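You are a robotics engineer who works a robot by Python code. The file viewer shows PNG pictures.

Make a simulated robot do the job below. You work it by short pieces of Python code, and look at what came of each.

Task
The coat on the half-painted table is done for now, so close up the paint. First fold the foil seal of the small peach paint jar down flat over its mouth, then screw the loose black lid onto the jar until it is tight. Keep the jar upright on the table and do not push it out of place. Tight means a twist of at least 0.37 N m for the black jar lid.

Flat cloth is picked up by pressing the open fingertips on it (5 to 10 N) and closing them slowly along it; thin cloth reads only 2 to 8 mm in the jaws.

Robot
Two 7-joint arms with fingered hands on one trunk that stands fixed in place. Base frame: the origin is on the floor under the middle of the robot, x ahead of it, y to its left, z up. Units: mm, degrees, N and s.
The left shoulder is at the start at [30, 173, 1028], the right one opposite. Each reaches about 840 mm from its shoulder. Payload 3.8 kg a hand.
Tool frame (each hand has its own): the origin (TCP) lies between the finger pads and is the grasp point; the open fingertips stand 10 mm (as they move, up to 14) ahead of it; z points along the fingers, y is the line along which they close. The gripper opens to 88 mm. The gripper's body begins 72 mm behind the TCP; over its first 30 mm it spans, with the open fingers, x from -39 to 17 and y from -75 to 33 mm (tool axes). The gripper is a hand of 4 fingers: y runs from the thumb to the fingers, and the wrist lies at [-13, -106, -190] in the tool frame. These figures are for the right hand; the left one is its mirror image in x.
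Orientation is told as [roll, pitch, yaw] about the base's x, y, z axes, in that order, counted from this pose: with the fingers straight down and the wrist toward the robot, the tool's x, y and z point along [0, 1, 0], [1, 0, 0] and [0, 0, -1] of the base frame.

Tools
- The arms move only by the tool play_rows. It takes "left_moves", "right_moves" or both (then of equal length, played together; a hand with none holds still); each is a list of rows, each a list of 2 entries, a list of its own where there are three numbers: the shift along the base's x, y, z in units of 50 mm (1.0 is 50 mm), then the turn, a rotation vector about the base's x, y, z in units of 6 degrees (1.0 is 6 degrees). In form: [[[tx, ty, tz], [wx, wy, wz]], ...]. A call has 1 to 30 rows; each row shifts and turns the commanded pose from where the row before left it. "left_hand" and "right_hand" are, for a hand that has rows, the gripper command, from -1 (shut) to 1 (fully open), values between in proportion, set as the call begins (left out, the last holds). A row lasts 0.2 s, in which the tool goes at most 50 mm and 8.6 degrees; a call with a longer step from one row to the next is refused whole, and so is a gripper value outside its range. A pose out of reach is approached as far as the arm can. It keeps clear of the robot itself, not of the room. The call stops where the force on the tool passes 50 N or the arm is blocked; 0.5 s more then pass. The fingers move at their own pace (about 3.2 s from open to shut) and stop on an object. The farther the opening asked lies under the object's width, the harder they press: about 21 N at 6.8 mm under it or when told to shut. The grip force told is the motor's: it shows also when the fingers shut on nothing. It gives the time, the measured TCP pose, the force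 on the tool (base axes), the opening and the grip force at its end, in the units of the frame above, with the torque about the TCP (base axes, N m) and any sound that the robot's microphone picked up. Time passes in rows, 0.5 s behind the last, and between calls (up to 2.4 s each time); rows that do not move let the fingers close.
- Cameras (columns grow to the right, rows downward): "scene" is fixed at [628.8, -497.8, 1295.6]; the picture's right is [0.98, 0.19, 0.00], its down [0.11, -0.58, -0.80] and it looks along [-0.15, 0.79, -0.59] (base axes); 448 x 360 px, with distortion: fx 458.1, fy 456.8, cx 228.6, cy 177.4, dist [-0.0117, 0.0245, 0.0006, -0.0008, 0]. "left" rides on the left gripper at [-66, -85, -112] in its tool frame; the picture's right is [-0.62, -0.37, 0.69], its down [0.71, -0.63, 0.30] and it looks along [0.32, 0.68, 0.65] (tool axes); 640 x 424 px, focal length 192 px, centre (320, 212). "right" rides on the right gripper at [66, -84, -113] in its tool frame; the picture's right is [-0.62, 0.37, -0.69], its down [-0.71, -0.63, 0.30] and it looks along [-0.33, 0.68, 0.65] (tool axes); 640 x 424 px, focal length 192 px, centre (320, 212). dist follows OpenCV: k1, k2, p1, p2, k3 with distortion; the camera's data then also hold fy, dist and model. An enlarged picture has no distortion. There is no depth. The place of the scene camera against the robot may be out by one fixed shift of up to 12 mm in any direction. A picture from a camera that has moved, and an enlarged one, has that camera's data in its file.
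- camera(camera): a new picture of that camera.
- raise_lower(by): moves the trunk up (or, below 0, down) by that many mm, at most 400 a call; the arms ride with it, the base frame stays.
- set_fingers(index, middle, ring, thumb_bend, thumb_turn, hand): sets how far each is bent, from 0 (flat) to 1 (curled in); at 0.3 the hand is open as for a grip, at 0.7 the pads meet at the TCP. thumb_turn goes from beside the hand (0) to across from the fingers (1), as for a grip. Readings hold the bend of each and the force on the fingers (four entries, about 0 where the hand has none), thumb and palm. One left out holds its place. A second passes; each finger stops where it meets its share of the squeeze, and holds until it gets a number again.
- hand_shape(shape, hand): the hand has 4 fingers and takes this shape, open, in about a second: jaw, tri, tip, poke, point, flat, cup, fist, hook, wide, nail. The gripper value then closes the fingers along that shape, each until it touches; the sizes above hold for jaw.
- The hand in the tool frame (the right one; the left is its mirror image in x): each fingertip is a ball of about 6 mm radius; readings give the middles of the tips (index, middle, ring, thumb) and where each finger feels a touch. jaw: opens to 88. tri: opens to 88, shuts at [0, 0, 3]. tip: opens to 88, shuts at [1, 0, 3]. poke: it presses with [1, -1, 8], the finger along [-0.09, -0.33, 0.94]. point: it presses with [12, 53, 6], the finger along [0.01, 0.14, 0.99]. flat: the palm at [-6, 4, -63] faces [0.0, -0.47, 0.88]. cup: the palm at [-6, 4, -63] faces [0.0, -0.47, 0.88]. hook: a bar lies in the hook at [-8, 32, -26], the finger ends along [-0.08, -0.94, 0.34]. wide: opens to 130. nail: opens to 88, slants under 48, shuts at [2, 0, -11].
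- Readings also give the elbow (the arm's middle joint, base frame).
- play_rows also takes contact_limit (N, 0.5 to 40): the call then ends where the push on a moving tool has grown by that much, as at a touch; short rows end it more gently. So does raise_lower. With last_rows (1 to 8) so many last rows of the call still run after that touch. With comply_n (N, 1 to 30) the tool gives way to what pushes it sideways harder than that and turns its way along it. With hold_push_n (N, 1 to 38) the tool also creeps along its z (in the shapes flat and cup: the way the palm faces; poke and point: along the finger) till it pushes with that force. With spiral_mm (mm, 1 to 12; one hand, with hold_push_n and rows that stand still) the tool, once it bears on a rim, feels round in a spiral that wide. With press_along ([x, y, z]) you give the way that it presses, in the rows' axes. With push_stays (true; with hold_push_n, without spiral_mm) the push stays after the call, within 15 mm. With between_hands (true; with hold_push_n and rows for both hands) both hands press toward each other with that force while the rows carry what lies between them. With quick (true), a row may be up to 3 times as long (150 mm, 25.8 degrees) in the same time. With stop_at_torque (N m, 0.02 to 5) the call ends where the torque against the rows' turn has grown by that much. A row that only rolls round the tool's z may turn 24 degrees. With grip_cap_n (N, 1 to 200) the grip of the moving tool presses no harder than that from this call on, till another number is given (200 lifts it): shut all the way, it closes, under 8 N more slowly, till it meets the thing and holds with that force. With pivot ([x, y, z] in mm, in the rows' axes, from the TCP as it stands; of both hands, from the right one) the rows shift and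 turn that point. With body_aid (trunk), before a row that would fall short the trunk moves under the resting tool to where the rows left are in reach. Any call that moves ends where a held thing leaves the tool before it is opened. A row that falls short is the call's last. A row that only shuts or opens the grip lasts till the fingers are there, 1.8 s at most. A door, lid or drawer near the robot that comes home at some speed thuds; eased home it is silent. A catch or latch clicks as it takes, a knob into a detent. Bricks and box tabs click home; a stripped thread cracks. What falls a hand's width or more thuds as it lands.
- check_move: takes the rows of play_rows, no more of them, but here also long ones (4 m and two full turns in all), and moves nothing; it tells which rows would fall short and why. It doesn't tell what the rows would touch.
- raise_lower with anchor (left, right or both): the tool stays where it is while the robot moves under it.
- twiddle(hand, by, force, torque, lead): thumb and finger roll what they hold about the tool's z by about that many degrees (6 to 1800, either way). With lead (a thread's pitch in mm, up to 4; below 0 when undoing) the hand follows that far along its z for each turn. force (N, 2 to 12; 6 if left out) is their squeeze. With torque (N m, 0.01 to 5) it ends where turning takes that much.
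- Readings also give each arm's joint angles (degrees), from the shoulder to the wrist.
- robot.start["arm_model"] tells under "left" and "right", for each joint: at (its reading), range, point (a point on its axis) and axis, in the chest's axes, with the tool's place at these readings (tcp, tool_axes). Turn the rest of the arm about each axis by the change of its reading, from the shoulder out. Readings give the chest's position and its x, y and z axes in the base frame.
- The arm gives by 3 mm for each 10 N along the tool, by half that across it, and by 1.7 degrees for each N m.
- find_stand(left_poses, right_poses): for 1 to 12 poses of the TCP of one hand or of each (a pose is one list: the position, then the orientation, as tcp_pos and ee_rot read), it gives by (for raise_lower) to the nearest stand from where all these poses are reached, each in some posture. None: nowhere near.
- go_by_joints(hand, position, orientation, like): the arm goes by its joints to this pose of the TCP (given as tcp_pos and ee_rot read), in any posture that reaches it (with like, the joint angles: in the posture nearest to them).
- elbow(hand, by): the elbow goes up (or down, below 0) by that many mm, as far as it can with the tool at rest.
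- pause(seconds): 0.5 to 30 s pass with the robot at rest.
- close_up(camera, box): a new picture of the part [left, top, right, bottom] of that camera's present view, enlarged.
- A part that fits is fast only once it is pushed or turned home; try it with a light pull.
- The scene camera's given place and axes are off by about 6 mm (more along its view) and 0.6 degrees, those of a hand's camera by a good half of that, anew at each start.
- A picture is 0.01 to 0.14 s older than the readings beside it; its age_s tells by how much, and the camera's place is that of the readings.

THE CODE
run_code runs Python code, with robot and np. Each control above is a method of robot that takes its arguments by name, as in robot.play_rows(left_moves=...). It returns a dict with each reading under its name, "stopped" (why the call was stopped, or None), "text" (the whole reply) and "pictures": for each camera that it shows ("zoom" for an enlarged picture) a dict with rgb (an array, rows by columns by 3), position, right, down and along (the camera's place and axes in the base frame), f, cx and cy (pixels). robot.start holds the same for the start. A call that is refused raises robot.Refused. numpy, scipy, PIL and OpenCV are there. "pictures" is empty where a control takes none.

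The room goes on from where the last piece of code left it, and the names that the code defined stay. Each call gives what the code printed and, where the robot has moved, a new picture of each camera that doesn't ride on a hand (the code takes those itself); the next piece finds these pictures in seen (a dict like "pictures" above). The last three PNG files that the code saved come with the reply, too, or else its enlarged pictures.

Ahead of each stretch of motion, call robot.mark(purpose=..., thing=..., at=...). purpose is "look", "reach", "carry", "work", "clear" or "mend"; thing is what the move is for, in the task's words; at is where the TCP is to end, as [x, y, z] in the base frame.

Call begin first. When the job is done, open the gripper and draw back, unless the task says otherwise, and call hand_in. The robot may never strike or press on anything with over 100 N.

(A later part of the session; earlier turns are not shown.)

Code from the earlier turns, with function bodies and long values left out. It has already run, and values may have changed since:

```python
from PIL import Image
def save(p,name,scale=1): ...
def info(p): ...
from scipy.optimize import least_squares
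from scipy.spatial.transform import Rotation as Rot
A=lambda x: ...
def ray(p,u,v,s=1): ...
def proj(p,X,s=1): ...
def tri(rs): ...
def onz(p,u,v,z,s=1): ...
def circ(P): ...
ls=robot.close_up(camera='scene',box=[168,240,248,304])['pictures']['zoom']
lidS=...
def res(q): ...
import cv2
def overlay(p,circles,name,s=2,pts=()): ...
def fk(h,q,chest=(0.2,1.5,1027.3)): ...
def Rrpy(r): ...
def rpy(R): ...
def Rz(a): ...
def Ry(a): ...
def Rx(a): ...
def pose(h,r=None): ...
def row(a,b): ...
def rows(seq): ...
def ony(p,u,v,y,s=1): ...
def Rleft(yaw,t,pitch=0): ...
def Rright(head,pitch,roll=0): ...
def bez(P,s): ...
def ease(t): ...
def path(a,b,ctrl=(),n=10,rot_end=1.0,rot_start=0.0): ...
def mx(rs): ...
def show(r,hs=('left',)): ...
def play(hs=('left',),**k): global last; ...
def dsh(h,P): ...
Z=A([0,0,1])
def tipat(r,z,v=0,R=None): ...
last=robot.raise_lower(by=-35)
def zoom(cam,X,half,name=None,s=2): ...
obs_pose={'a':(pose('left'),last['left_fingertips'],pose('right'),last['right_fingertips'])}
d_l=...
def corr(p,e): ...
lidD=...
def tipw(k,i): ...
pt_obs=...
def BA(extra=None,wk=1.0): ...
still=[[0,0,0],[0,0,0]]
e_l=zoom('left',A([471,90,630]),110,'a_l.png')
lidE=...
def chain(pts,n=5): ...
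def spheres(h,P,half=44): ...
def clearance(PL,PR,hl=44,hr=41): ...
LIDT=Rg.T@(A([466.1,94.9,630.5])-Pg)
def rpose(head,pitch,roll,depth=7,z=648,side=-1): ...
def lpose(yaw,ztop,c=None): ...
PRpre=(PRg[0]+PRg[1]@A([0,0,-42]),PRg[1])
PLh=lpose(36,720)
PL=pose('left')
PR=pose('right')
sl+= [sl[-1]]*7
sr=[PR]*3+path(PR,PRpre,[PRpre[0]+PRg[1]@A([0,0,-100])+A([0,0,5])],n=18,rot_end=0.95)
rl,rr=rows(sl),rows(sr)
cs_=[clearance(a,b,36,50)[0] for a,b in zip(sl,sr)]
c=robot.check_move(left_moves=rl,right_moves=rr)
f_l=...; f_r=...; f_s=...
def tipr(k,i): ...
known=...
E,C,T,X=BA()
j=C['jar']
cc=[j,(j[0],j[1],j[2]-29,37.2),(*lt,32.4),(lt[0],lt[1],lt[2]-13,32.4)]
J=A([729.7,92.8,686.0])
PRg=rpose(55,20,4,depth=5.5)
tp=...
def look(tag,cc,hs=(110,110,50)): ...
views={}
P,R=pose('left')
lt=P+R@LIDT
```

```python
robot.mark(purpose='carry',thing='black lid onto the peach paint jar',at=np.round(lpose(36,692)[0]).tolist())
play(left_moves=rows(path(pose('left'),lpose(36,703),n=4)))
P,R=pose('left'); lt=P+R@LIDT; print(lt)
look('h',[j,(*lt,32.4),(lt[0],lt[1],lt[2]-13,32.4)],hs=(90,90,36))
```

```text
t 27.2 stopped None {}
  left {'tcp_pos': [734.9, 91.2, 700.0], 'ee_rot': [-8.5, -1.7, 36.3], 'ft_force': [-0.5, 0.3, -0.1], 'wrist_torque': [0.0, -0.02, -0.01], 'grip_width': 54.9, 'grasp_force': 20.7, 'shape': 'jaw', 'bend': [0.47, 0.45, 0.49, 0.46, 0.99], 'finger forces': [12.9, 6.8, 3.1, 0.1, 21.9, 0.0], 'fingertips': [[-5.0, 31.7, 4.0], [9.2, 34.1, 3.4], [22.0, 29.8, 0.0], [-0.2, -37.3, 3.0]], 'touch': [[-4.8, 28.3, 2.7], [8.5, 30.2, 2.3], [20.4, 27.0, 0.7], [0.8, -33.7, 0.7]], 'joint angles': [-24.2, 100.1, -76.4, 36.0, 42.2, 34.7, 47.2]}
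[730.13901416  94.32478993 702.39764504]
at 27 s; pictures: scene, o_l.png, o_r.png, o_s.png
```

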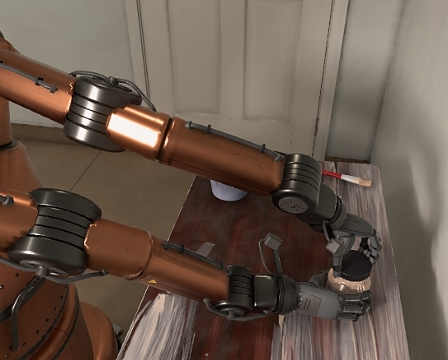

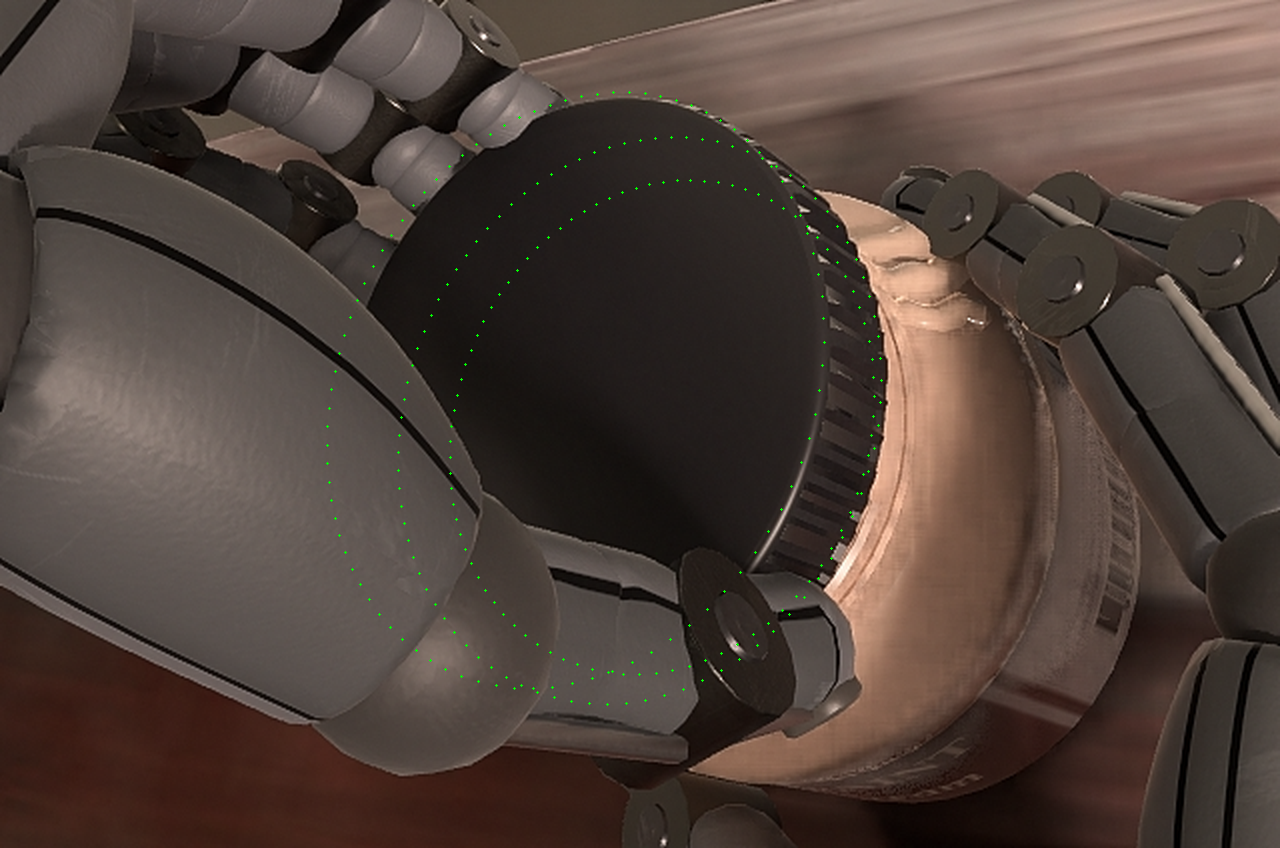

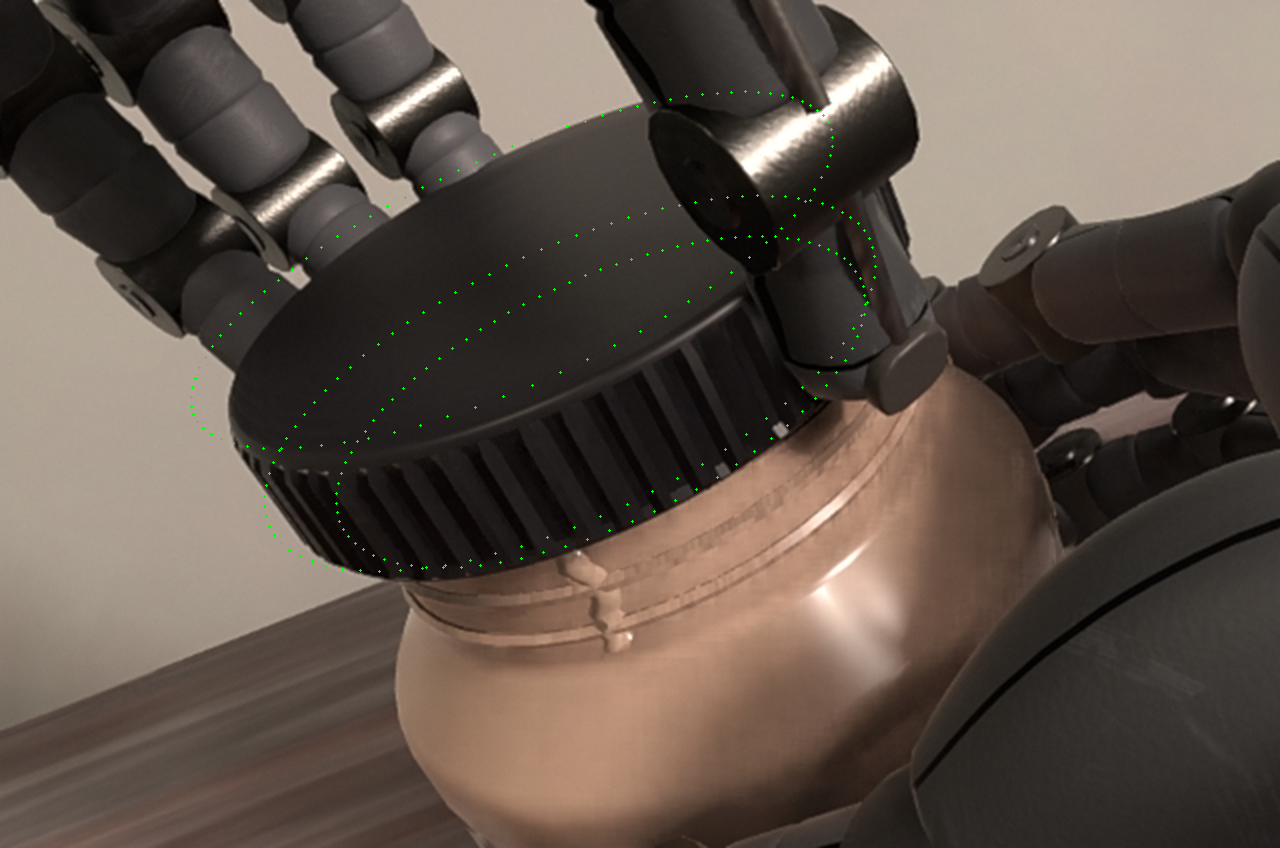

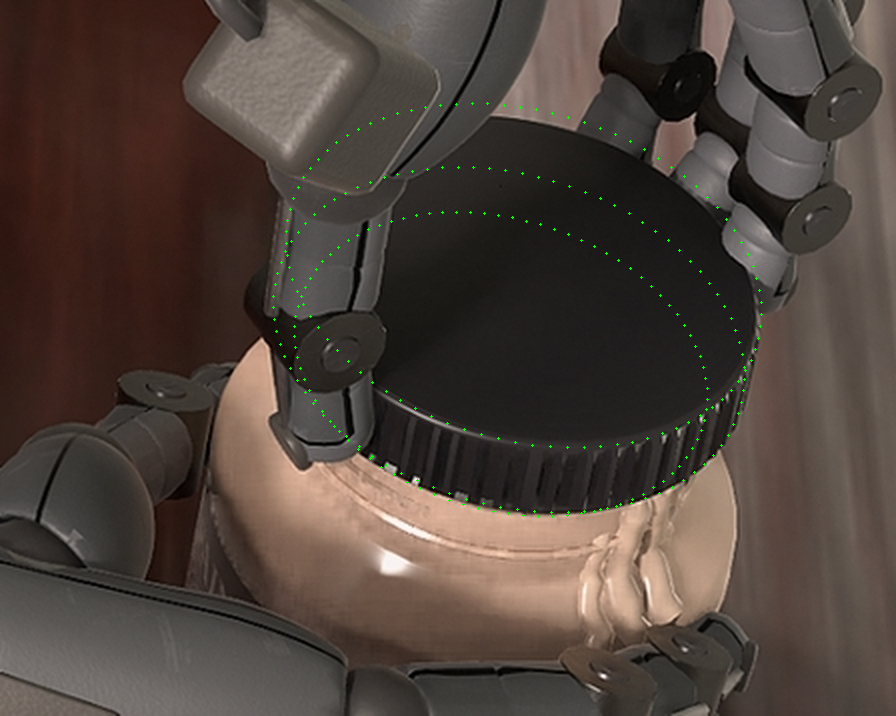

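```python
def fitdisc(obs,c0,rad=None):
    def res(q):
        c=q[:3]; n=A([q[3],q[4],1]); n/=np.linalg.norm(n); r_=q[5] if rad is None else rad
        e1=np.cross([0,1,0],n); e1/=np.linalg.norm(e1); e2=np.cross(n,e1); t=np.linspace(0,2*np.pi,720)
        Pc=c+r_*(np.outer(np.cos(t),e1)+np.outer(np.sin(t),e2)); out=[]
        for p,pts in obs:
            Q=proj(p,Pc,2).astype(np.float32); sc_=((c-A(p['position']))@A(p['along']))/p['f']/2
            out+=[cv2.pointPolygonTest(Q.reshape(-1,1,2),(float(u),float(v)),True)*sc_ for u,v in pts]
        return out
    r=least_squares(res,[*c0,0.001,0.001,32.2],diff_step=None,x_scale=[1,1,1,.02,.02,1],jac=lambda q:np.stack([(A(res(q+d))-A(res(q-d)))/(2*d.max()) for d in np.diag([.05,.05,.05,.002,.002,.05])],1))
    print(np.round(r.x[:3],1),'tilt deg',np.degrees(r.x[3:5]).round(1),round(r.x[5],1),np.std(r.fun).round(2)); return r.x
hl=[(370,305),(400,240),(440,190),(470,160),(560,110),(620,98),(680,106),(740,140),(790,195),(818,265),(825,340),(818,420),(795,505),(760,565)]
hs_=[(500,117),(560,125),(630,148),(690,190),(755,295),(757,335),(735,385),(690,422),(620,445),(550,448),(470,435),(400,400)]
hr=[(229,410),(245,355),(300,290),(380,225),(500,155),(580,122),(640,104),(245,450),(300,473),(370,472),(480,443),(600,390),(700,335),(745,305)]
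RC=A([-1.8,1.3,0,0,0,0]); vr=corr(views['h']['r'],RC)
print(proj(corr(views['g']['r'],RC),X['drip'],2))
print('on table'); fitdisc([(corr(ls,E['s']),lidS),(corr(d_l,E['l']),lidD)],[470,94,630]); fitdisc([(corr(e_l,E['l']),lidE)],[466,95,630],32.3)
print('now'); fitdisc([(views['h']['l'],hl)],lt,32.3); fitdisc([(views['h']['l'],hl),(views['h']['s'],hs_)],lt); fitdisc([(vr,hr)],lt,32.3); fx=fitdisc([(views['h']['l'],hl),(views['h']['s'],hs_),(vr,hr)],lt)
```

```text
[580.82276646 532.95339687]
on table
[470.1  93.3 631.2] tilt deg [ 0.9 -0.5] 32.3 0.2
[468.   95.4 626. ] tilt deg [-3.5  1.3] 32.2 0.16
now
[729.   93.5 702.1] tilt deg [-1.4  1.8] 32.2 0.13
[729.5  94.5 701.1] tilt deg [-0.6  1.9] 32.8 0.25
[607.7   7.4 749.2] tilt deg [ 20.2 -11.8] 32.2 0.0
[730.   94.7 700.2] tilt deg [-2.4  1.7] 32.4 0.29
at 27 s; pictures: none, as the robot has not moved
```

```python
P,R=pose('left'); c0=A([729.5,94.3,701.2]); nrm=A([np.radians(-1.3),np.radians(1.8),1]); nrm/=np.linalg.norm(nrm)
LIDT=R.T@(c0-P)
Rlev=Rot.from_rotvec(np.cross(nrm,Z)).as_matrix()@R; Rn=Rz(-3.3)@Rlev
Pn=(A([729.6,92.7,700.2])-Rn@LIDT,Rn); print(rpy(Rn),dsh('left',Pn))
rs=rows(path((P,R),Pn,n=3))+[[[0,0,-1.2/50],[0,0,0]]]*12
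play(hs=('left','right'),left_moves=rs,contact_limit=4)
P,R=pose('left'); lt=P+R@LIDT; print(lt)
look('i',[(*lt,32.4),(lt[0],lt[1],lt[2]-13,32.4)],hs=(90,90,36))
```

```text
[-6.28038065 -1.71662431 32.93382209] 613
t 29.8 stopped stopped in row 10 (left hand): the force on the tool changed by as much as was asked; the commanded pose now lies on the row's line, as far along as the tool got {}
  left {'tcp_pos': [734.4, 87.9, 691.0], 'ee_rot': [-6.1, -1.8, 32.8], 'ft_force': [-1.1, 0.8, 1.8], 'wrist_torque': [-0.01, 0.04, -0.02], 'grip_width': 54.4, 'grasp_force': 21.1, 'shape': 'jaw', 'bend': [0.47, 0.45, 0.49, 0.46, 0.99], 'finger forces': [12.4, 6.2, 3.5, 0.1, 21.9, 0.0], 'fingertips': [[-4.4, 30.7, 3.2], [8.8, 33.2, 2.5], [22.0, 29.8, 0.0], [-0.3, -37.5, 2.3]], 'touch': [[-4.3, 28.1, 1.8], [7.5, 29.8, 3.1], [20.6, 25.8, -0.7], [1.1, -34.0, 1.3]], 'joint angles': [-21.9, 101.2, -76.9, 31.1, 40.4, 36.5, 45.9]}
  right {'tcp_pos': [728.3, 88.2, 650.2], 'ee_rot': [70.2, -4.1, -34.0], 'ft_force': [1.7, -0.6, -0.2], 'wrist_torque': [-0.03, 0.05, -0.02], 'grip_width': 64.0, 'grasp_force': 21.1, 'shape': 'jaw', 'bend': [0.4, 0.4, 0.44, 0.44, 0.99], 'finger forces': [12.5, 5.5, 4.2, 0.0, 20.0, 0.0], 'fingertips': [[4.1, 39.1, 2.6], [-9.9, 39.0, 2.6], [-23.5, 35.7, 0.3], [-0.7, -39.5, 2.5]], 'touch': [[5.2, 36.0, 0.5], [-9.4, 35.4, 2.0], [-21.8, 31.9, 1.0], [-0.2, -35.6, 2.8]], 'joint angles': [-3.4, 106.4, 9.0, 36.4, -12.3, -34.1, 53.1]}
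[729.22290712  91.26966063 692.43286308]
at 30 s; pictures: scene, o_l.png, o_r.png, o_s.png
```

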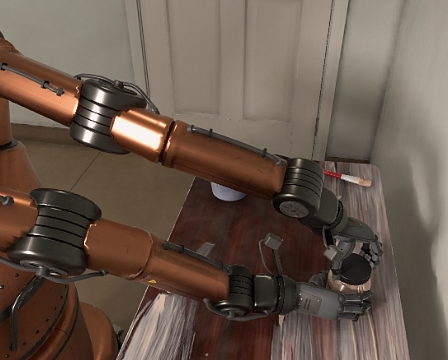

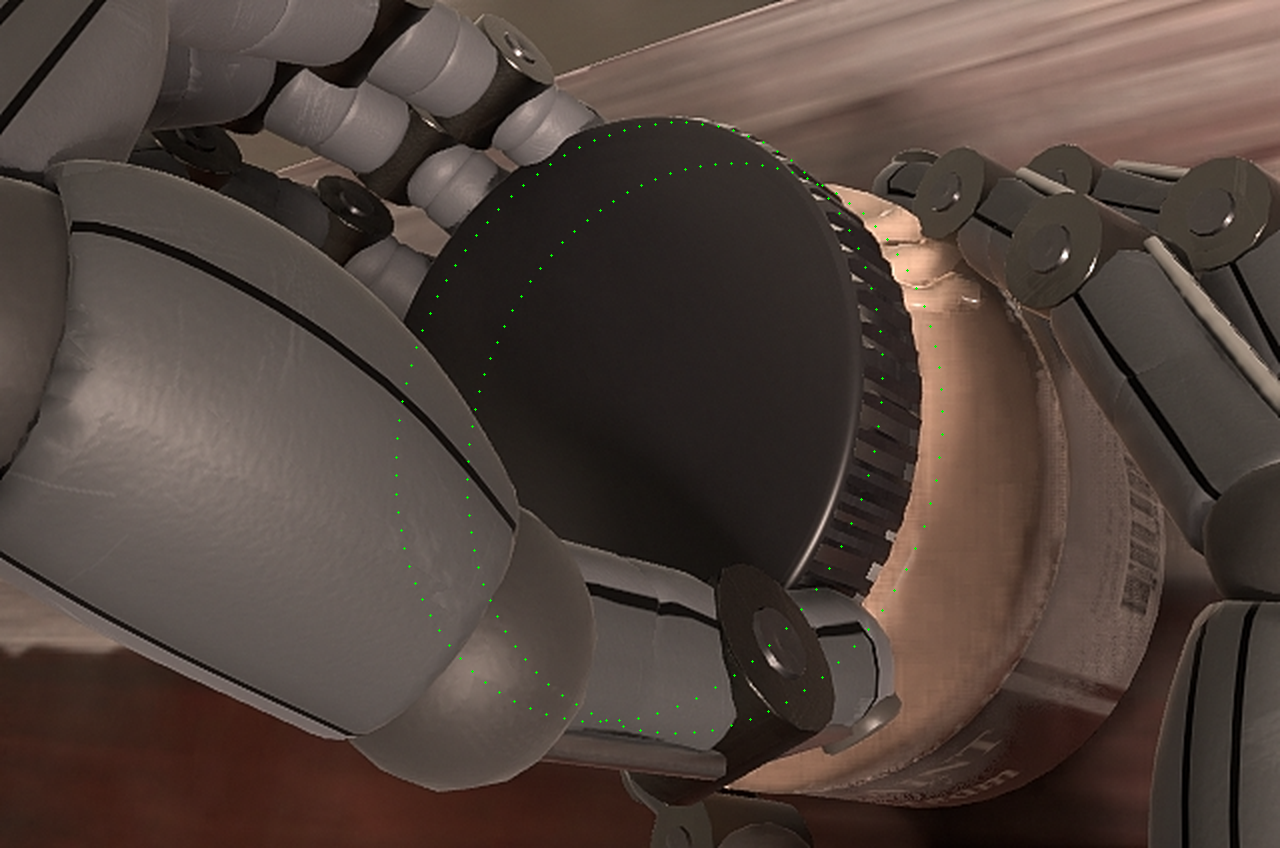

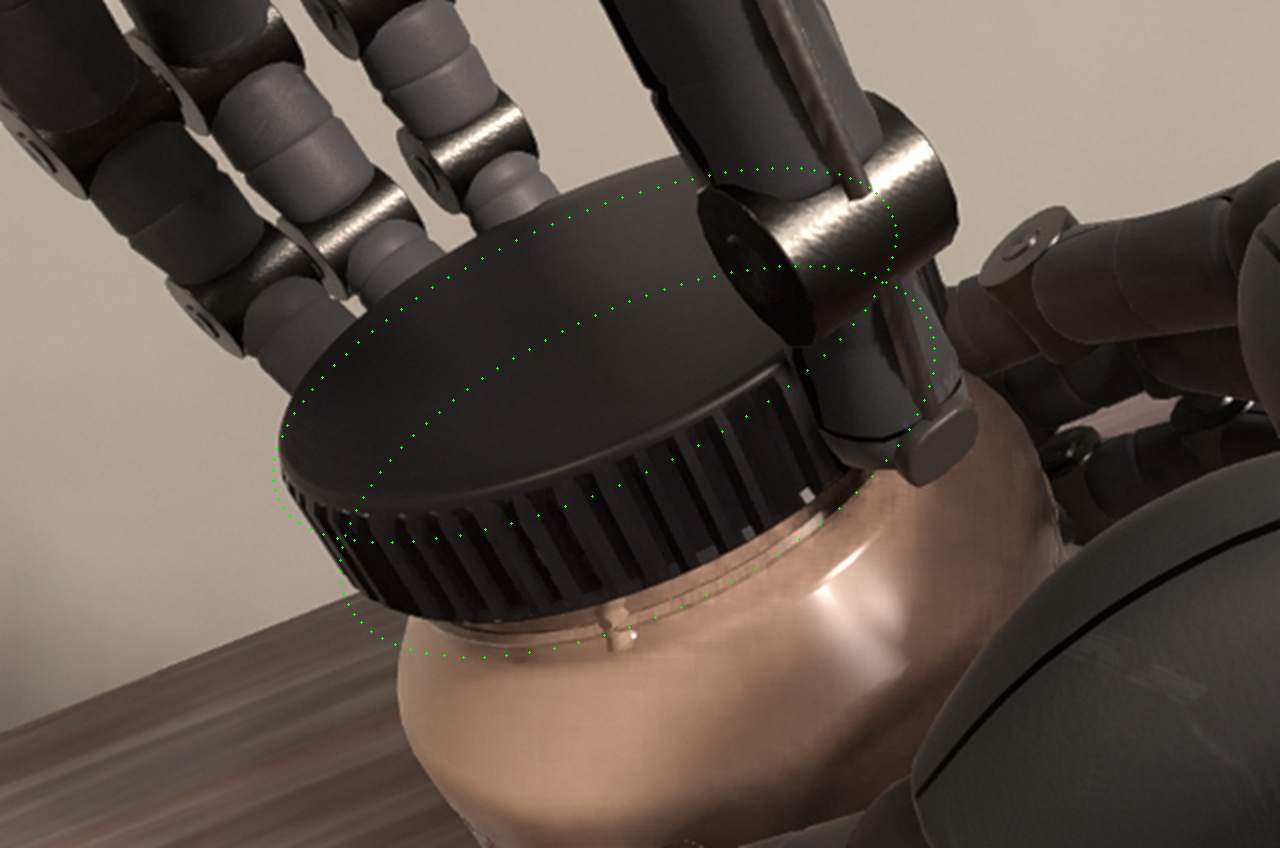

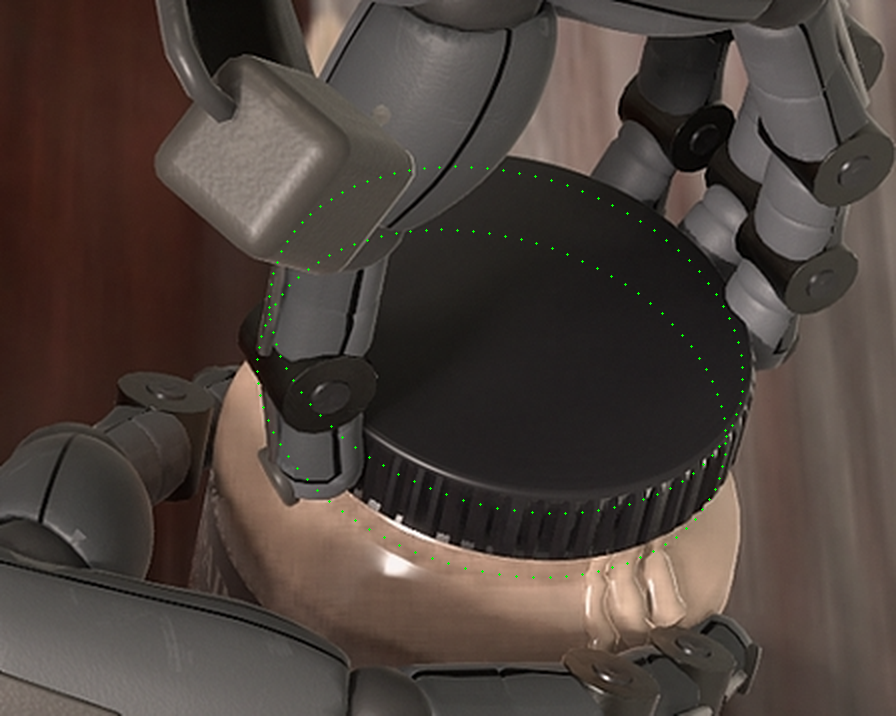

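```python
il=[(405,320),(435,255),(475,208),(510,175),(605,123),(660,116),(720,125),(780,160),(825,215),(852,280),(862,350),(855,440),(832,520),(795,585)]
is_=[(510,157),(560,165),(620,188),(680,235),(720,285),(750,350),(745,405),(710,452),(650,483),(570,499),(490,492),(420,467),(370,438)]
ir=[(279,445),(295,390),(350,328),(440,258),(555,196),(620,171),(678,156),(300,492),(355,515),(420,513),(530,485),(640,447),(740,394),(785,365)]
vr=corr(views['i']['r'],RC)
fitdisc([(views['i']['l'],il),(views['i']['s'],is_)],lt); fx=fitdisc([(views['i']['l'],il),(views['i']['s'],is_),(vr,ir)],lt)
P,R=pose('left'); tp=[P+R@A(t) for t in last['left_fingertips']]; print(np.round(tp,1),circ(tp))
def arc(P0,ang,n,dz=0,c=None,lin=False):
    c=J if c is None else c; out=[]
    for i in range(n+1):
        s=i/n if lin else 0.5*ease(i/n)+0.5*i/n; Q=Rz(ang*s); out.append((c+Q@(P0[0]-c)+Z*dz*s,Q@P0[1]))
    return out
J=A([730.0,92.9,686.0])
sq=arc((P,R),-52,10); print([dsh('left',p) for p in sq],[clearance(p,pose('right'),36,39)[0] for p in sq])
print(robot.check_move(left_moves=rows(sq))['text'])
```

```text
[729.6  92.9 693.9] tilt deg [0.4 0.1] 32.8 0.26
[729.9  92.4 694.1] tilt deg [-0.7 -0.1] 32.3 0.28
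[[762.8 100.6 689.3]
 [757.8 113.1 688.6]
 [747.6 122.5 689.6]
 [703.2  67.2 687.6]] (array([728.16149602,  92.73010015,  35.67768339]), np.float64(0.15886217463581037))
[615, 612, 608, 605, 602, 602, 602, 605, 608, 612, 615] [(18.9, 'thumb', 'thumb'), (18.0, 'thumb', 'thumb'), (17.0, 'thumb', 'thumb'), (16.3, 'thumb', 'thumb'), (15.9, 'thumb', 'thumb'), (16.1, 'thumb', 'thumb'), (16.2, 'thumb', 'thumb'), (16.9, 'thumb', 'thumb'), (17.6, 'thumb', 'thumb'), (18.4, 'thumb', 'thumb'), (18.0, 'index', 'index')]
every row is in reach
left fingertips at the last pose, as now bent (base frame): [[757.0, 71.0, 691.0], [763.0, 84.0, 690.0], [765.0, 98.0, 691.0], [694.0, 98.0, 689.0]]
at 30 s; pictures: scene
```

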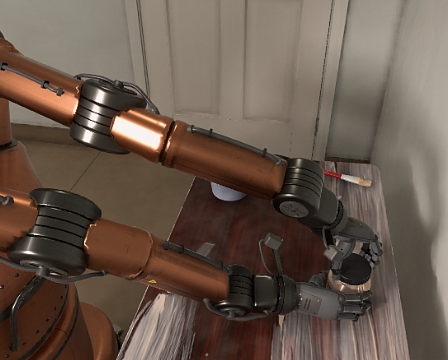

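```python
J=A([729.4,92.7,686.0])
sq=arc(pose('left'),-52,9,dz=-1.2)
robot.mark(purpose='work',thing='black lid',at=np.round(sq[-1][0]).tolist())
play(hs=('left','right'),left_moves=rows(sq),stop_at_torque=0.25)
print(sq[-1][0],rpy(sq[-1][1]))
P,R=pose('left'); tp=[P+R@A(t) for t in last['left_fingertips']]; print(np.round(tp,1),circ(tp))
look('j',[(729.8,92.6,694,32.4),(729.8,92.6,681,32.4)],hs=(90,90,36))
```

```text
t 32.0 stopped None {}
  left {'tcp_pos': [728.9, 86.1, 691.1], 'ee_rot': [-6.1, -2.1, -19.3], 'ft_force': [1.8, 0.8, 0.1], 'wrist_torque': [0.01, -0.01, 0.07], 'grip_width': 54.8, 'grasp_force': 21.4, 'shape': 'jaw', 'bend': [0.47, 0.45, 0.49, 0.46, 0.99], 'finger forces': [11.7, 6.9, 4.1, 0.0, 20.2, 0.0], 'fingertips': [[-5.1, 32.4, 3.2], [9.3, 33.6, 3.3], [22.0, 29.8, 0.0], [-0.3, -37.5, 2.3]], 'touch': [[-3.7, 28.4, 3.3], [7.9, 29.7, 3.1], [20.8, 26.7, 0.4], [1.5, -33.2, 1.0]], 'joint angles': [-4.4, 86.8, -24.5, 32.6, 39.4, 30.2, -42.2]}
  right {'tcp_pos': [727.8, 88.3, 650.1], 'ee_rot': [70.2, -3.9, -34.0], 'ft_force': [-2.0, -0.6, 0.8], 'wrist_torque': [0.03, 0.03, -0.08], 'grip_width': 65.5, 'grasp_force': 21.1, 'shape': 'jaw', 'bend': [0.41, 0.41, 0.44, 0.43, 0.99], 'finger forces': [11.0, 4.9, 3.5, 0.0, 20.0, 0.0], 'fingertips': [[6.1, 37.7, 3.8], [-9.4, 37.7, 3.7], [-23.0, 35.0, -0.4], [-0.3, -40.0, 3.2]], 'touch': [[5.6, 34.2, 0.4], [-8.9, 34.1, 3.6], [-22.1, 32.0, 1.1], [-0.4, -36.2, 3.4]], 'joint angles': [-3.4, 106.2, 9.1, 36.9, -12.2, -34.2, 53.0]}
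[728.69585576  85.80477115 689.8       ] [ -6.1  -1.8 -19.2]
[[757.8  70.3 689.6]
 [763.7  83.3 688.1]
 [764.3  96.9 689.9]
 [693.4  97.9 687.5]] (array([728.76598215,  91.51474371,  35.91920383]), np.float64(0.039721841428444975))
at 32 s; pictures: scene, o_l.png, o_r.png, o_s.png
```

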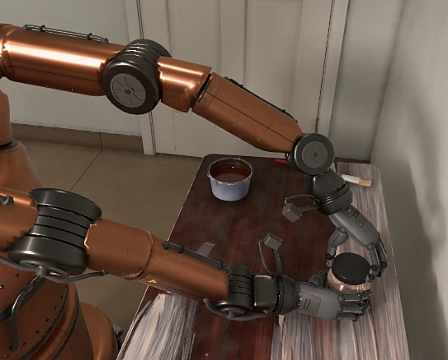

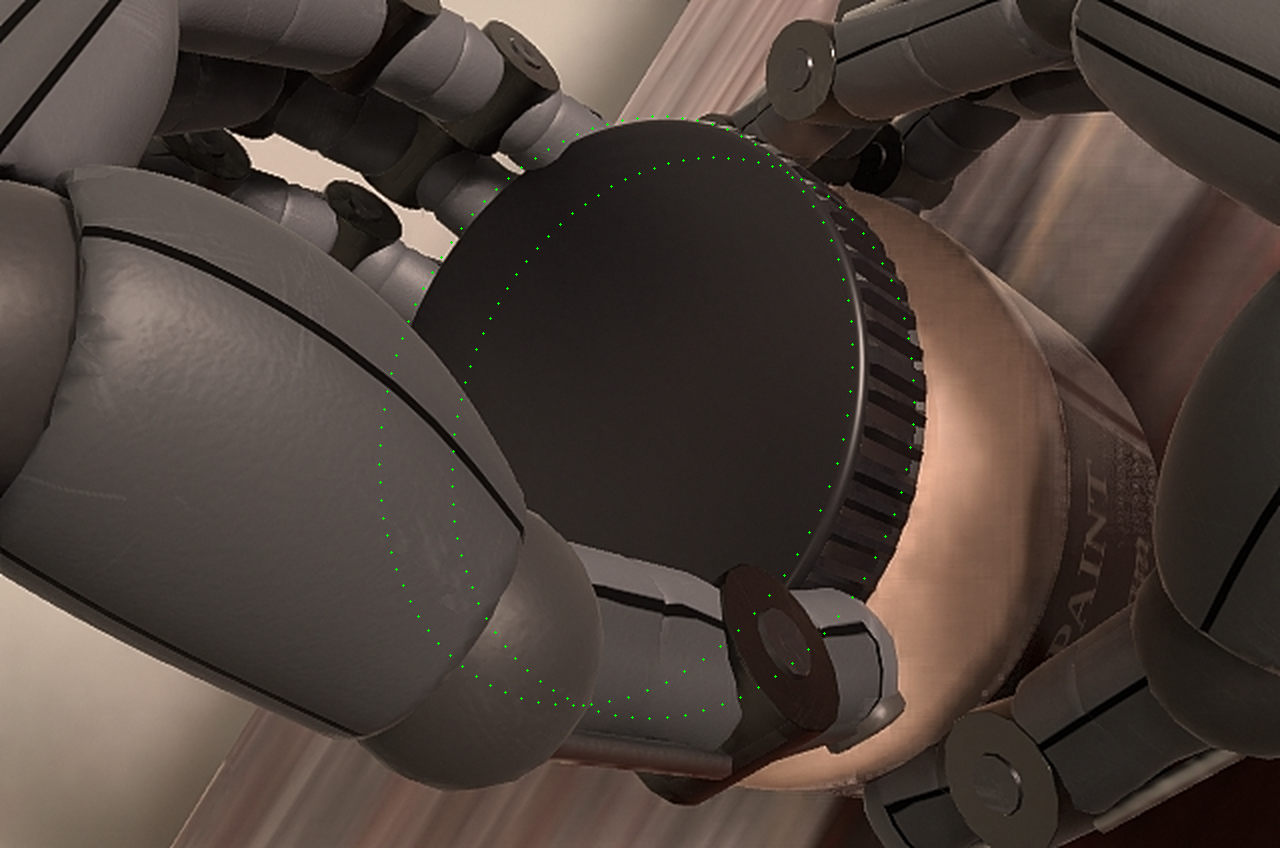

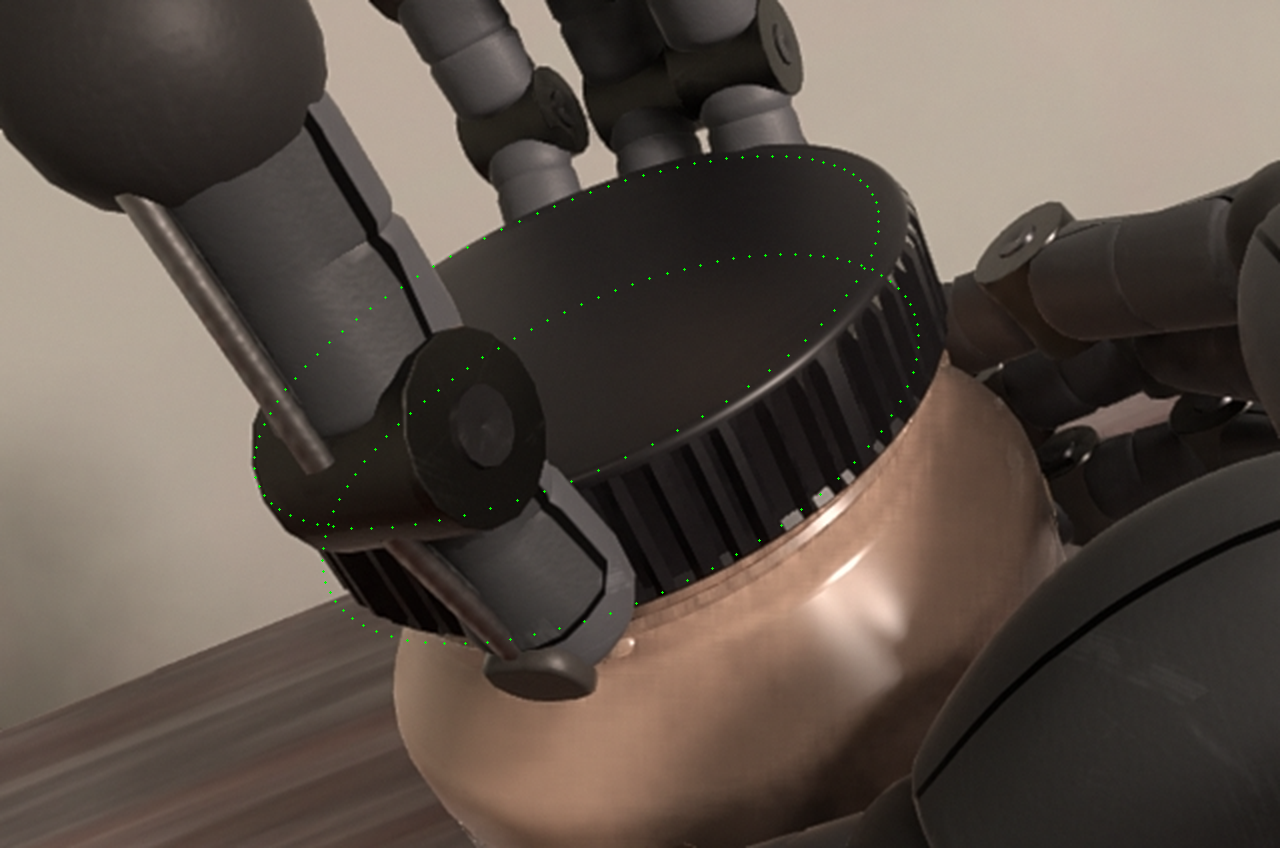

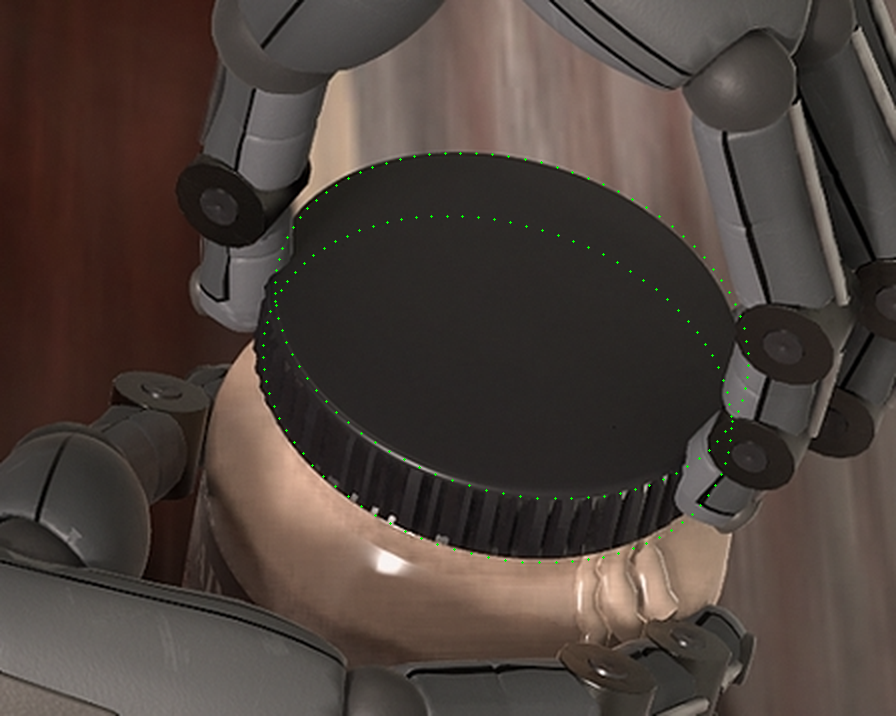

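```python
J=A([729.8,92.6,686.0]); GC=A([4.8,-1.6,2.5])
def gpose(yaw,zmid,t=18,pt=3):
    R=Rleft(yaw,t,pt); return (A([J[0],J[1],zmid])-R@GC,R)
for yaw in (-20,-15,-10,0,20,40,55,60,65): 
    g=gpose(yaw,683); print(yaw,dsh('left',g),clearance(g,pose('right'),45,39))
g=gpose(20,687); print([round((g[0]+g[1]@A(t))[2],1) for t in last['left_fingertips']])
def back(yaw1,zmid,n=11):
    P0=pose('left'); r0=rpy(P0[1]); c0=P0[0]+P0[1]@GC; c1=A([J[0],J[1],zmid]); out=[]
    for i in range(n+1):
        s=0.25*ease(i/n)+0.75*i/n; R=Rrpy(r0+(A([-18,-3,yaw1])-r0)*s); out.append((c0+(c1-c0)*s-R@GC,R))
    return out
sb=back(58,687); sf=arc(sb[-1],-70,11,dz=-0.8)
print(mx(rows(sb)),mx(rows(sf)),robot.check_move(left_moves=rows(sb)+rows(sf))['text'])
```

```text
-20 630 [(14.7, 'thumb', 'thumb'), (19.3, 'index', 'index')]
-15 622 [(13.2, 'thumb', 'thumb'), (20.6, 'index', 'index')]
-10 614 [(11.7, 'thumb', 'thumb'), (21.8, 'index', 'index')]
0 601 [(9.1, 'thumb', 'thumb'), (24.5, 'index', 'index')]
20 588 [(6.8, 'thumb', 'thumb'), (23.4, 'thumb', 'palm')]
40 593 [(11.6, 'thumb', 'thumb'), (15.3, 'thumb', 'palm')]
55 609 [(10.9, 'thumb', 'index'), (13.3, 'thumb', 'palm')]
60 617 [(8.0, 'thumb', 'index'), (13.4, 'thumb', 'palm')]
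65 625 [(4.9, 'thumb', 'index'), (13.7, 'thumb', 'palm')]
[np.float64(691.2), np.float64(686.7), np.float64(685.7), np.float64(686.9)]
(np.float64(0.8), np.float64(7.9)) (np.float64(0.6), np.float64(7.9)) every row is in reach
left fingertips at the last pose, as now bent (base frame): [[760.0, 76.0, 691.0], [765.0, 89.0, 687.0], [764.0, 104.0, 685.0], [694.0, 96.0, 687.0]]
at 32 s; pictures: scene
```

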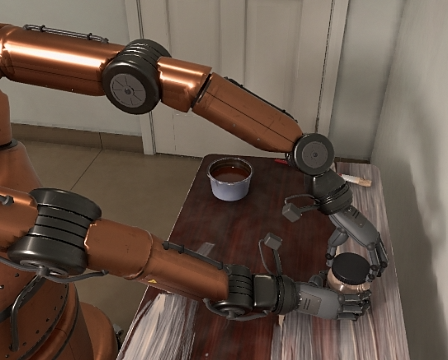

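```python
def back(yaw1,zmid,n=10):
    P0=pose('left'); r0=rpy(P0[1]); c0=P0[0]+P0[1]@GC; c1=A([J[0],J[1],zmid]); out=[]
    for i in range(n+1):
        s=0.25*ease(i/n)+0.75*i/n; R=Rrpy(r0+(A([-15,-3,yaw1])-r0)*s); out.append((c0+(c1-c0)*s-R@GC,R))
    return out
def brief(r,tag):
    P,R=pose('left',r)
    print(tag,'t',r['time'],r['stopped'],r.get('heard'),'c',np.round(P+R@GC,1),r['left_ee_rot'],'F',r['left_ft_force'],'T',r['left_wrist_torque'],'w',r['left_grip_width'],r['left_finger forces'],'| R',r['right_tcp_pos'],r['right_ft_force'],r['right_wrist_torque'],r['right_finger forces'])
def regrip(zmid,yaw=52):
    global last
    sb=back(yaw,zmid)
    robot.mark(purpose='reach',thing='black lid',at=np.round(sb[-1][0]).tolist())
    last=robot.play_rows(left_moves=[still]+rows(sb),left_hand=0.72); brief(last,'back')
def stroke(ang=-66,n=11,lim=0.2,dz=-0.8):
    global last
    sf=arc(pose('left'),ang,n,dz=dz)
    robot.mark(purpose='work',thing='black lid',at=np.round(sf[-1][0]).tolist())
    last=robot.play_rows(left_moves=[still]*2+rows(sf),left_hand=-1,stop_at_torque=lim); brief(last,'turn')
regrip(686.5)
P,R=pose('left'); tp=[P+R@A(t) for t in last['left_fingertips']]; print(np.round(tp,1),[round(np.linalg.norm((t-J)[:2]),1) for t in tp])
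look('k',[(729.8,92.6,694,32.4),(729.8,92.6,681,32.4)],hs=(90,90,36))
```

```text
back t 35.6 None None c [731.1  91.6 687.1] [-15.2, -2.8, 52.0] F [-0.5, -0.9, -0.3] T [0.01, -0.01, 0.01] w 75.6 [0.0, 0.0, 0.0, 0.0, 0.0, 0.0] | R [728.0, 88.3, 649.9] [0.8, -0.3, 0.8] [-0.02, 0.05, 0.02] [10.7, 5.9, 3.5, 0.0, 19.6, 0.0]
[[765.7 120.6 691.4]
 [755.4 131.1 686.4]
 [745.9 139.4 686.8]
 [708.2  54.8 687. ]] [np.float64(45.5), np.float64(46.3), np.float64(49.5), np.float64(43.6)]
at 36 s; pictures: scene, o_l.png, o_r.png, o_s.png
```

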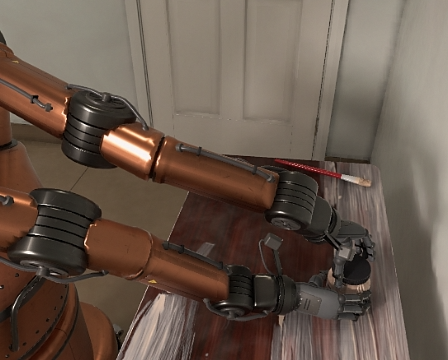

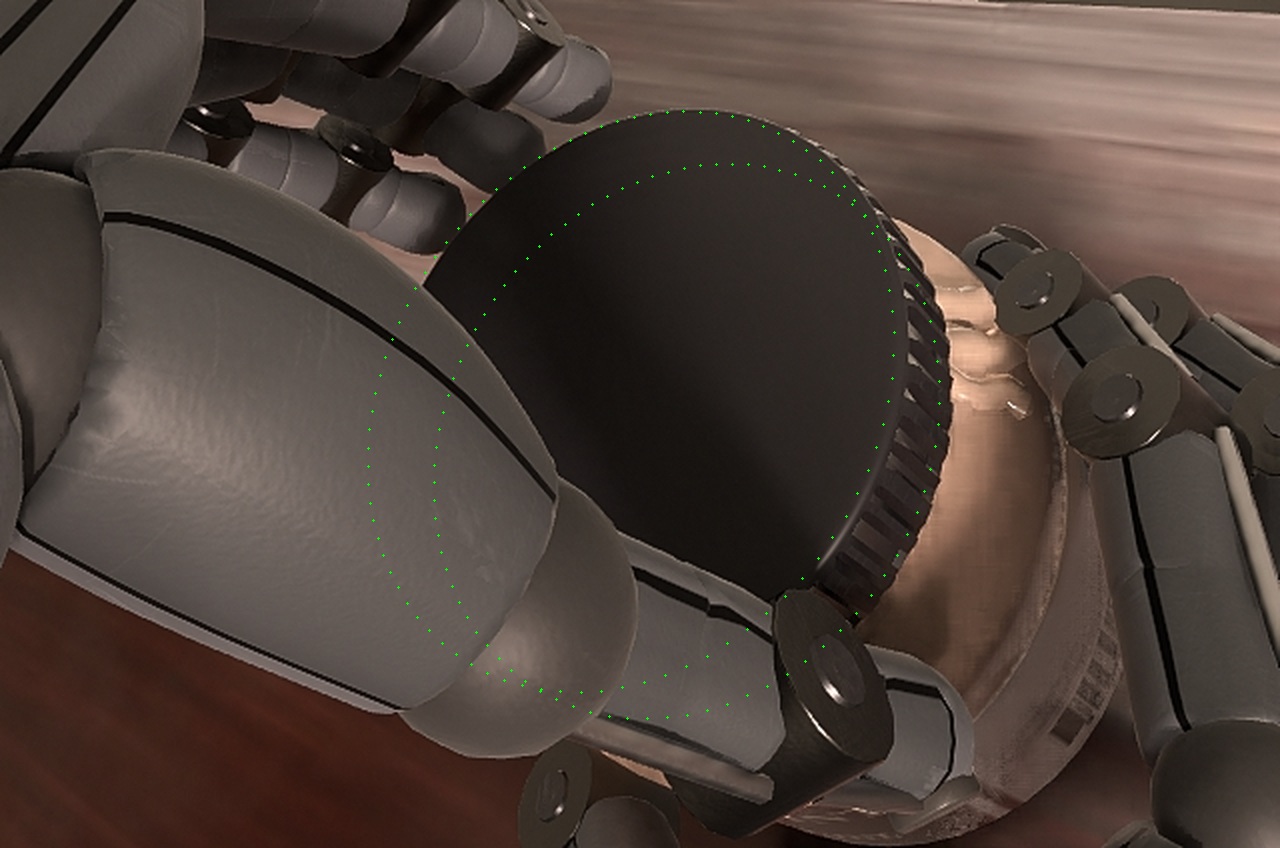

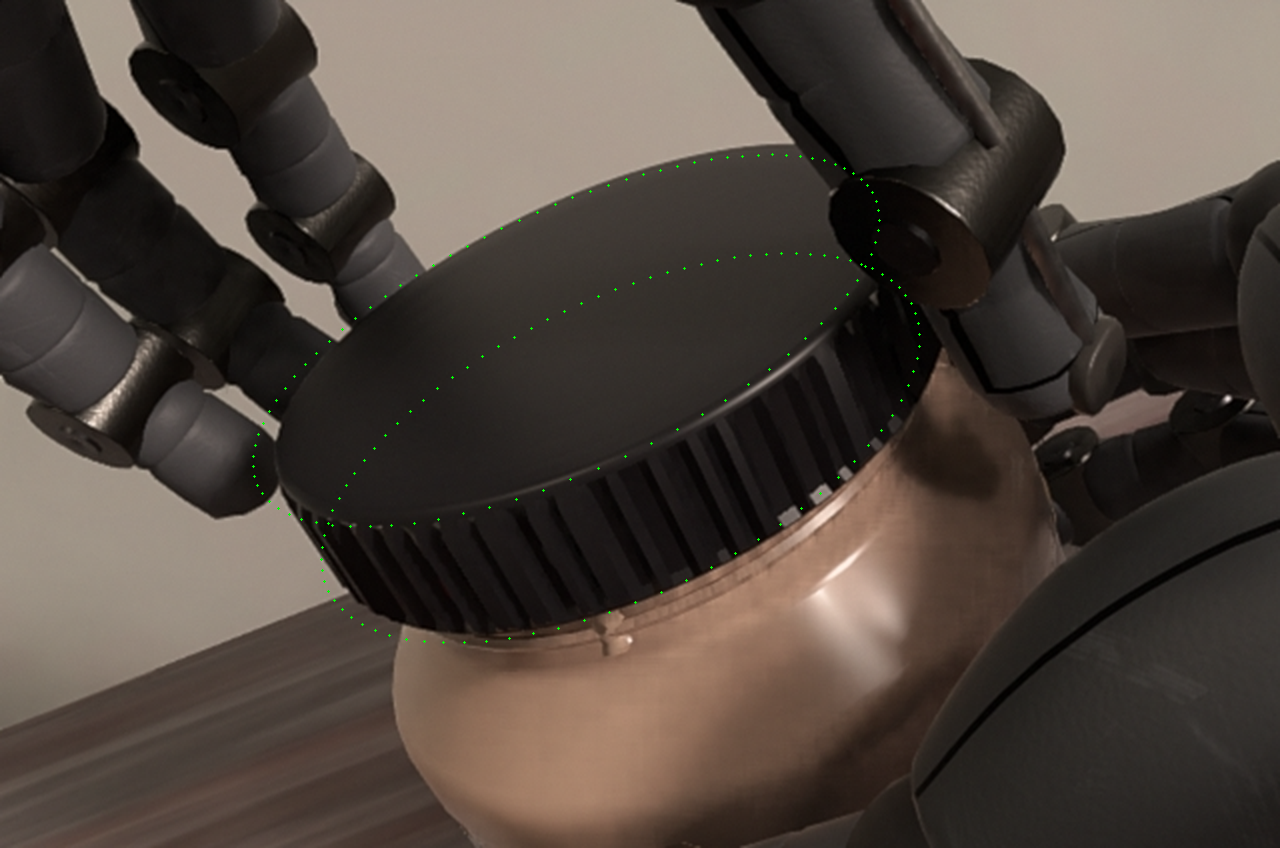

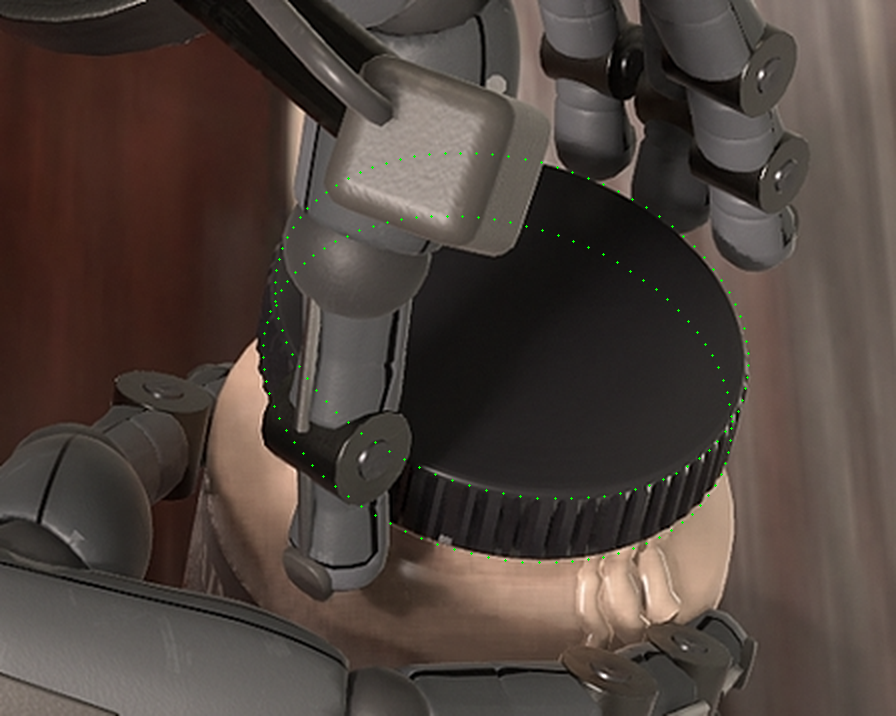

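```python
stroke(dz=-1.3)
def rview(tag):
    p=robot.close_up(camera='right',box=BOXR)['pictures']['zoom']; rv[tag]=p['rgb']; return p['rgb']
pp=robot.camera(camera='right')['pictures']['right']; u,v=proj(pp,J+A([0,0,-14])); BOXR=[int(u-90),int(v-60),int(u+90),int(v+60)]; rv={}
def sview(tag):
    p=robot.close_up(camera='scene',box=[312,247,388,308])['pictures']['zoom']; sv[tag]=p; return p['rgb']
sv={}
Image.fromarray(rview(2)).resize((1280,848),Image.LANCZOS).save('r.png'); Image.fromarray(sview(2)).resize((896,716),Image.LANCZOS).save('s.png')
print(last['left_touch'],last['left_fingertips'],last['left_joint angles'])
```

```text
turn t 39.5 None None c [727.4  90.5 684.5] [-15.0, -2.8, -14.0] F [1.2, -3.7, 0.3] T [-0.02, 0.07, 0.04] w 55.7 [9.7, 6.9, 4.0, 0.0, 19.7, 0.0] | R [727.9, 88.7, 650.4] [-0.2, 2.8, 0.0] [-0.11, -0.09, -0.02] [10.5, 4.7, 3.5, 0.0, 20.3, 0.1]
[[-3.9, 29.4, 3.0], [10.6, 31.5, 2.7], [22.4, 27.2, 0.3], [1.6, -32.9, 1.6]] [[-5.7, 32.4, 3.4], [9.1, 34.2, 3.3], [23.8, 30.6, 0.8], [0.1, -36.3, 2.4]] [-0.6, 86.7, -17.8, 32.1, 40.3, 30.6, -40.2]
at 40 s; pictures: scene, r.png, s.png
```

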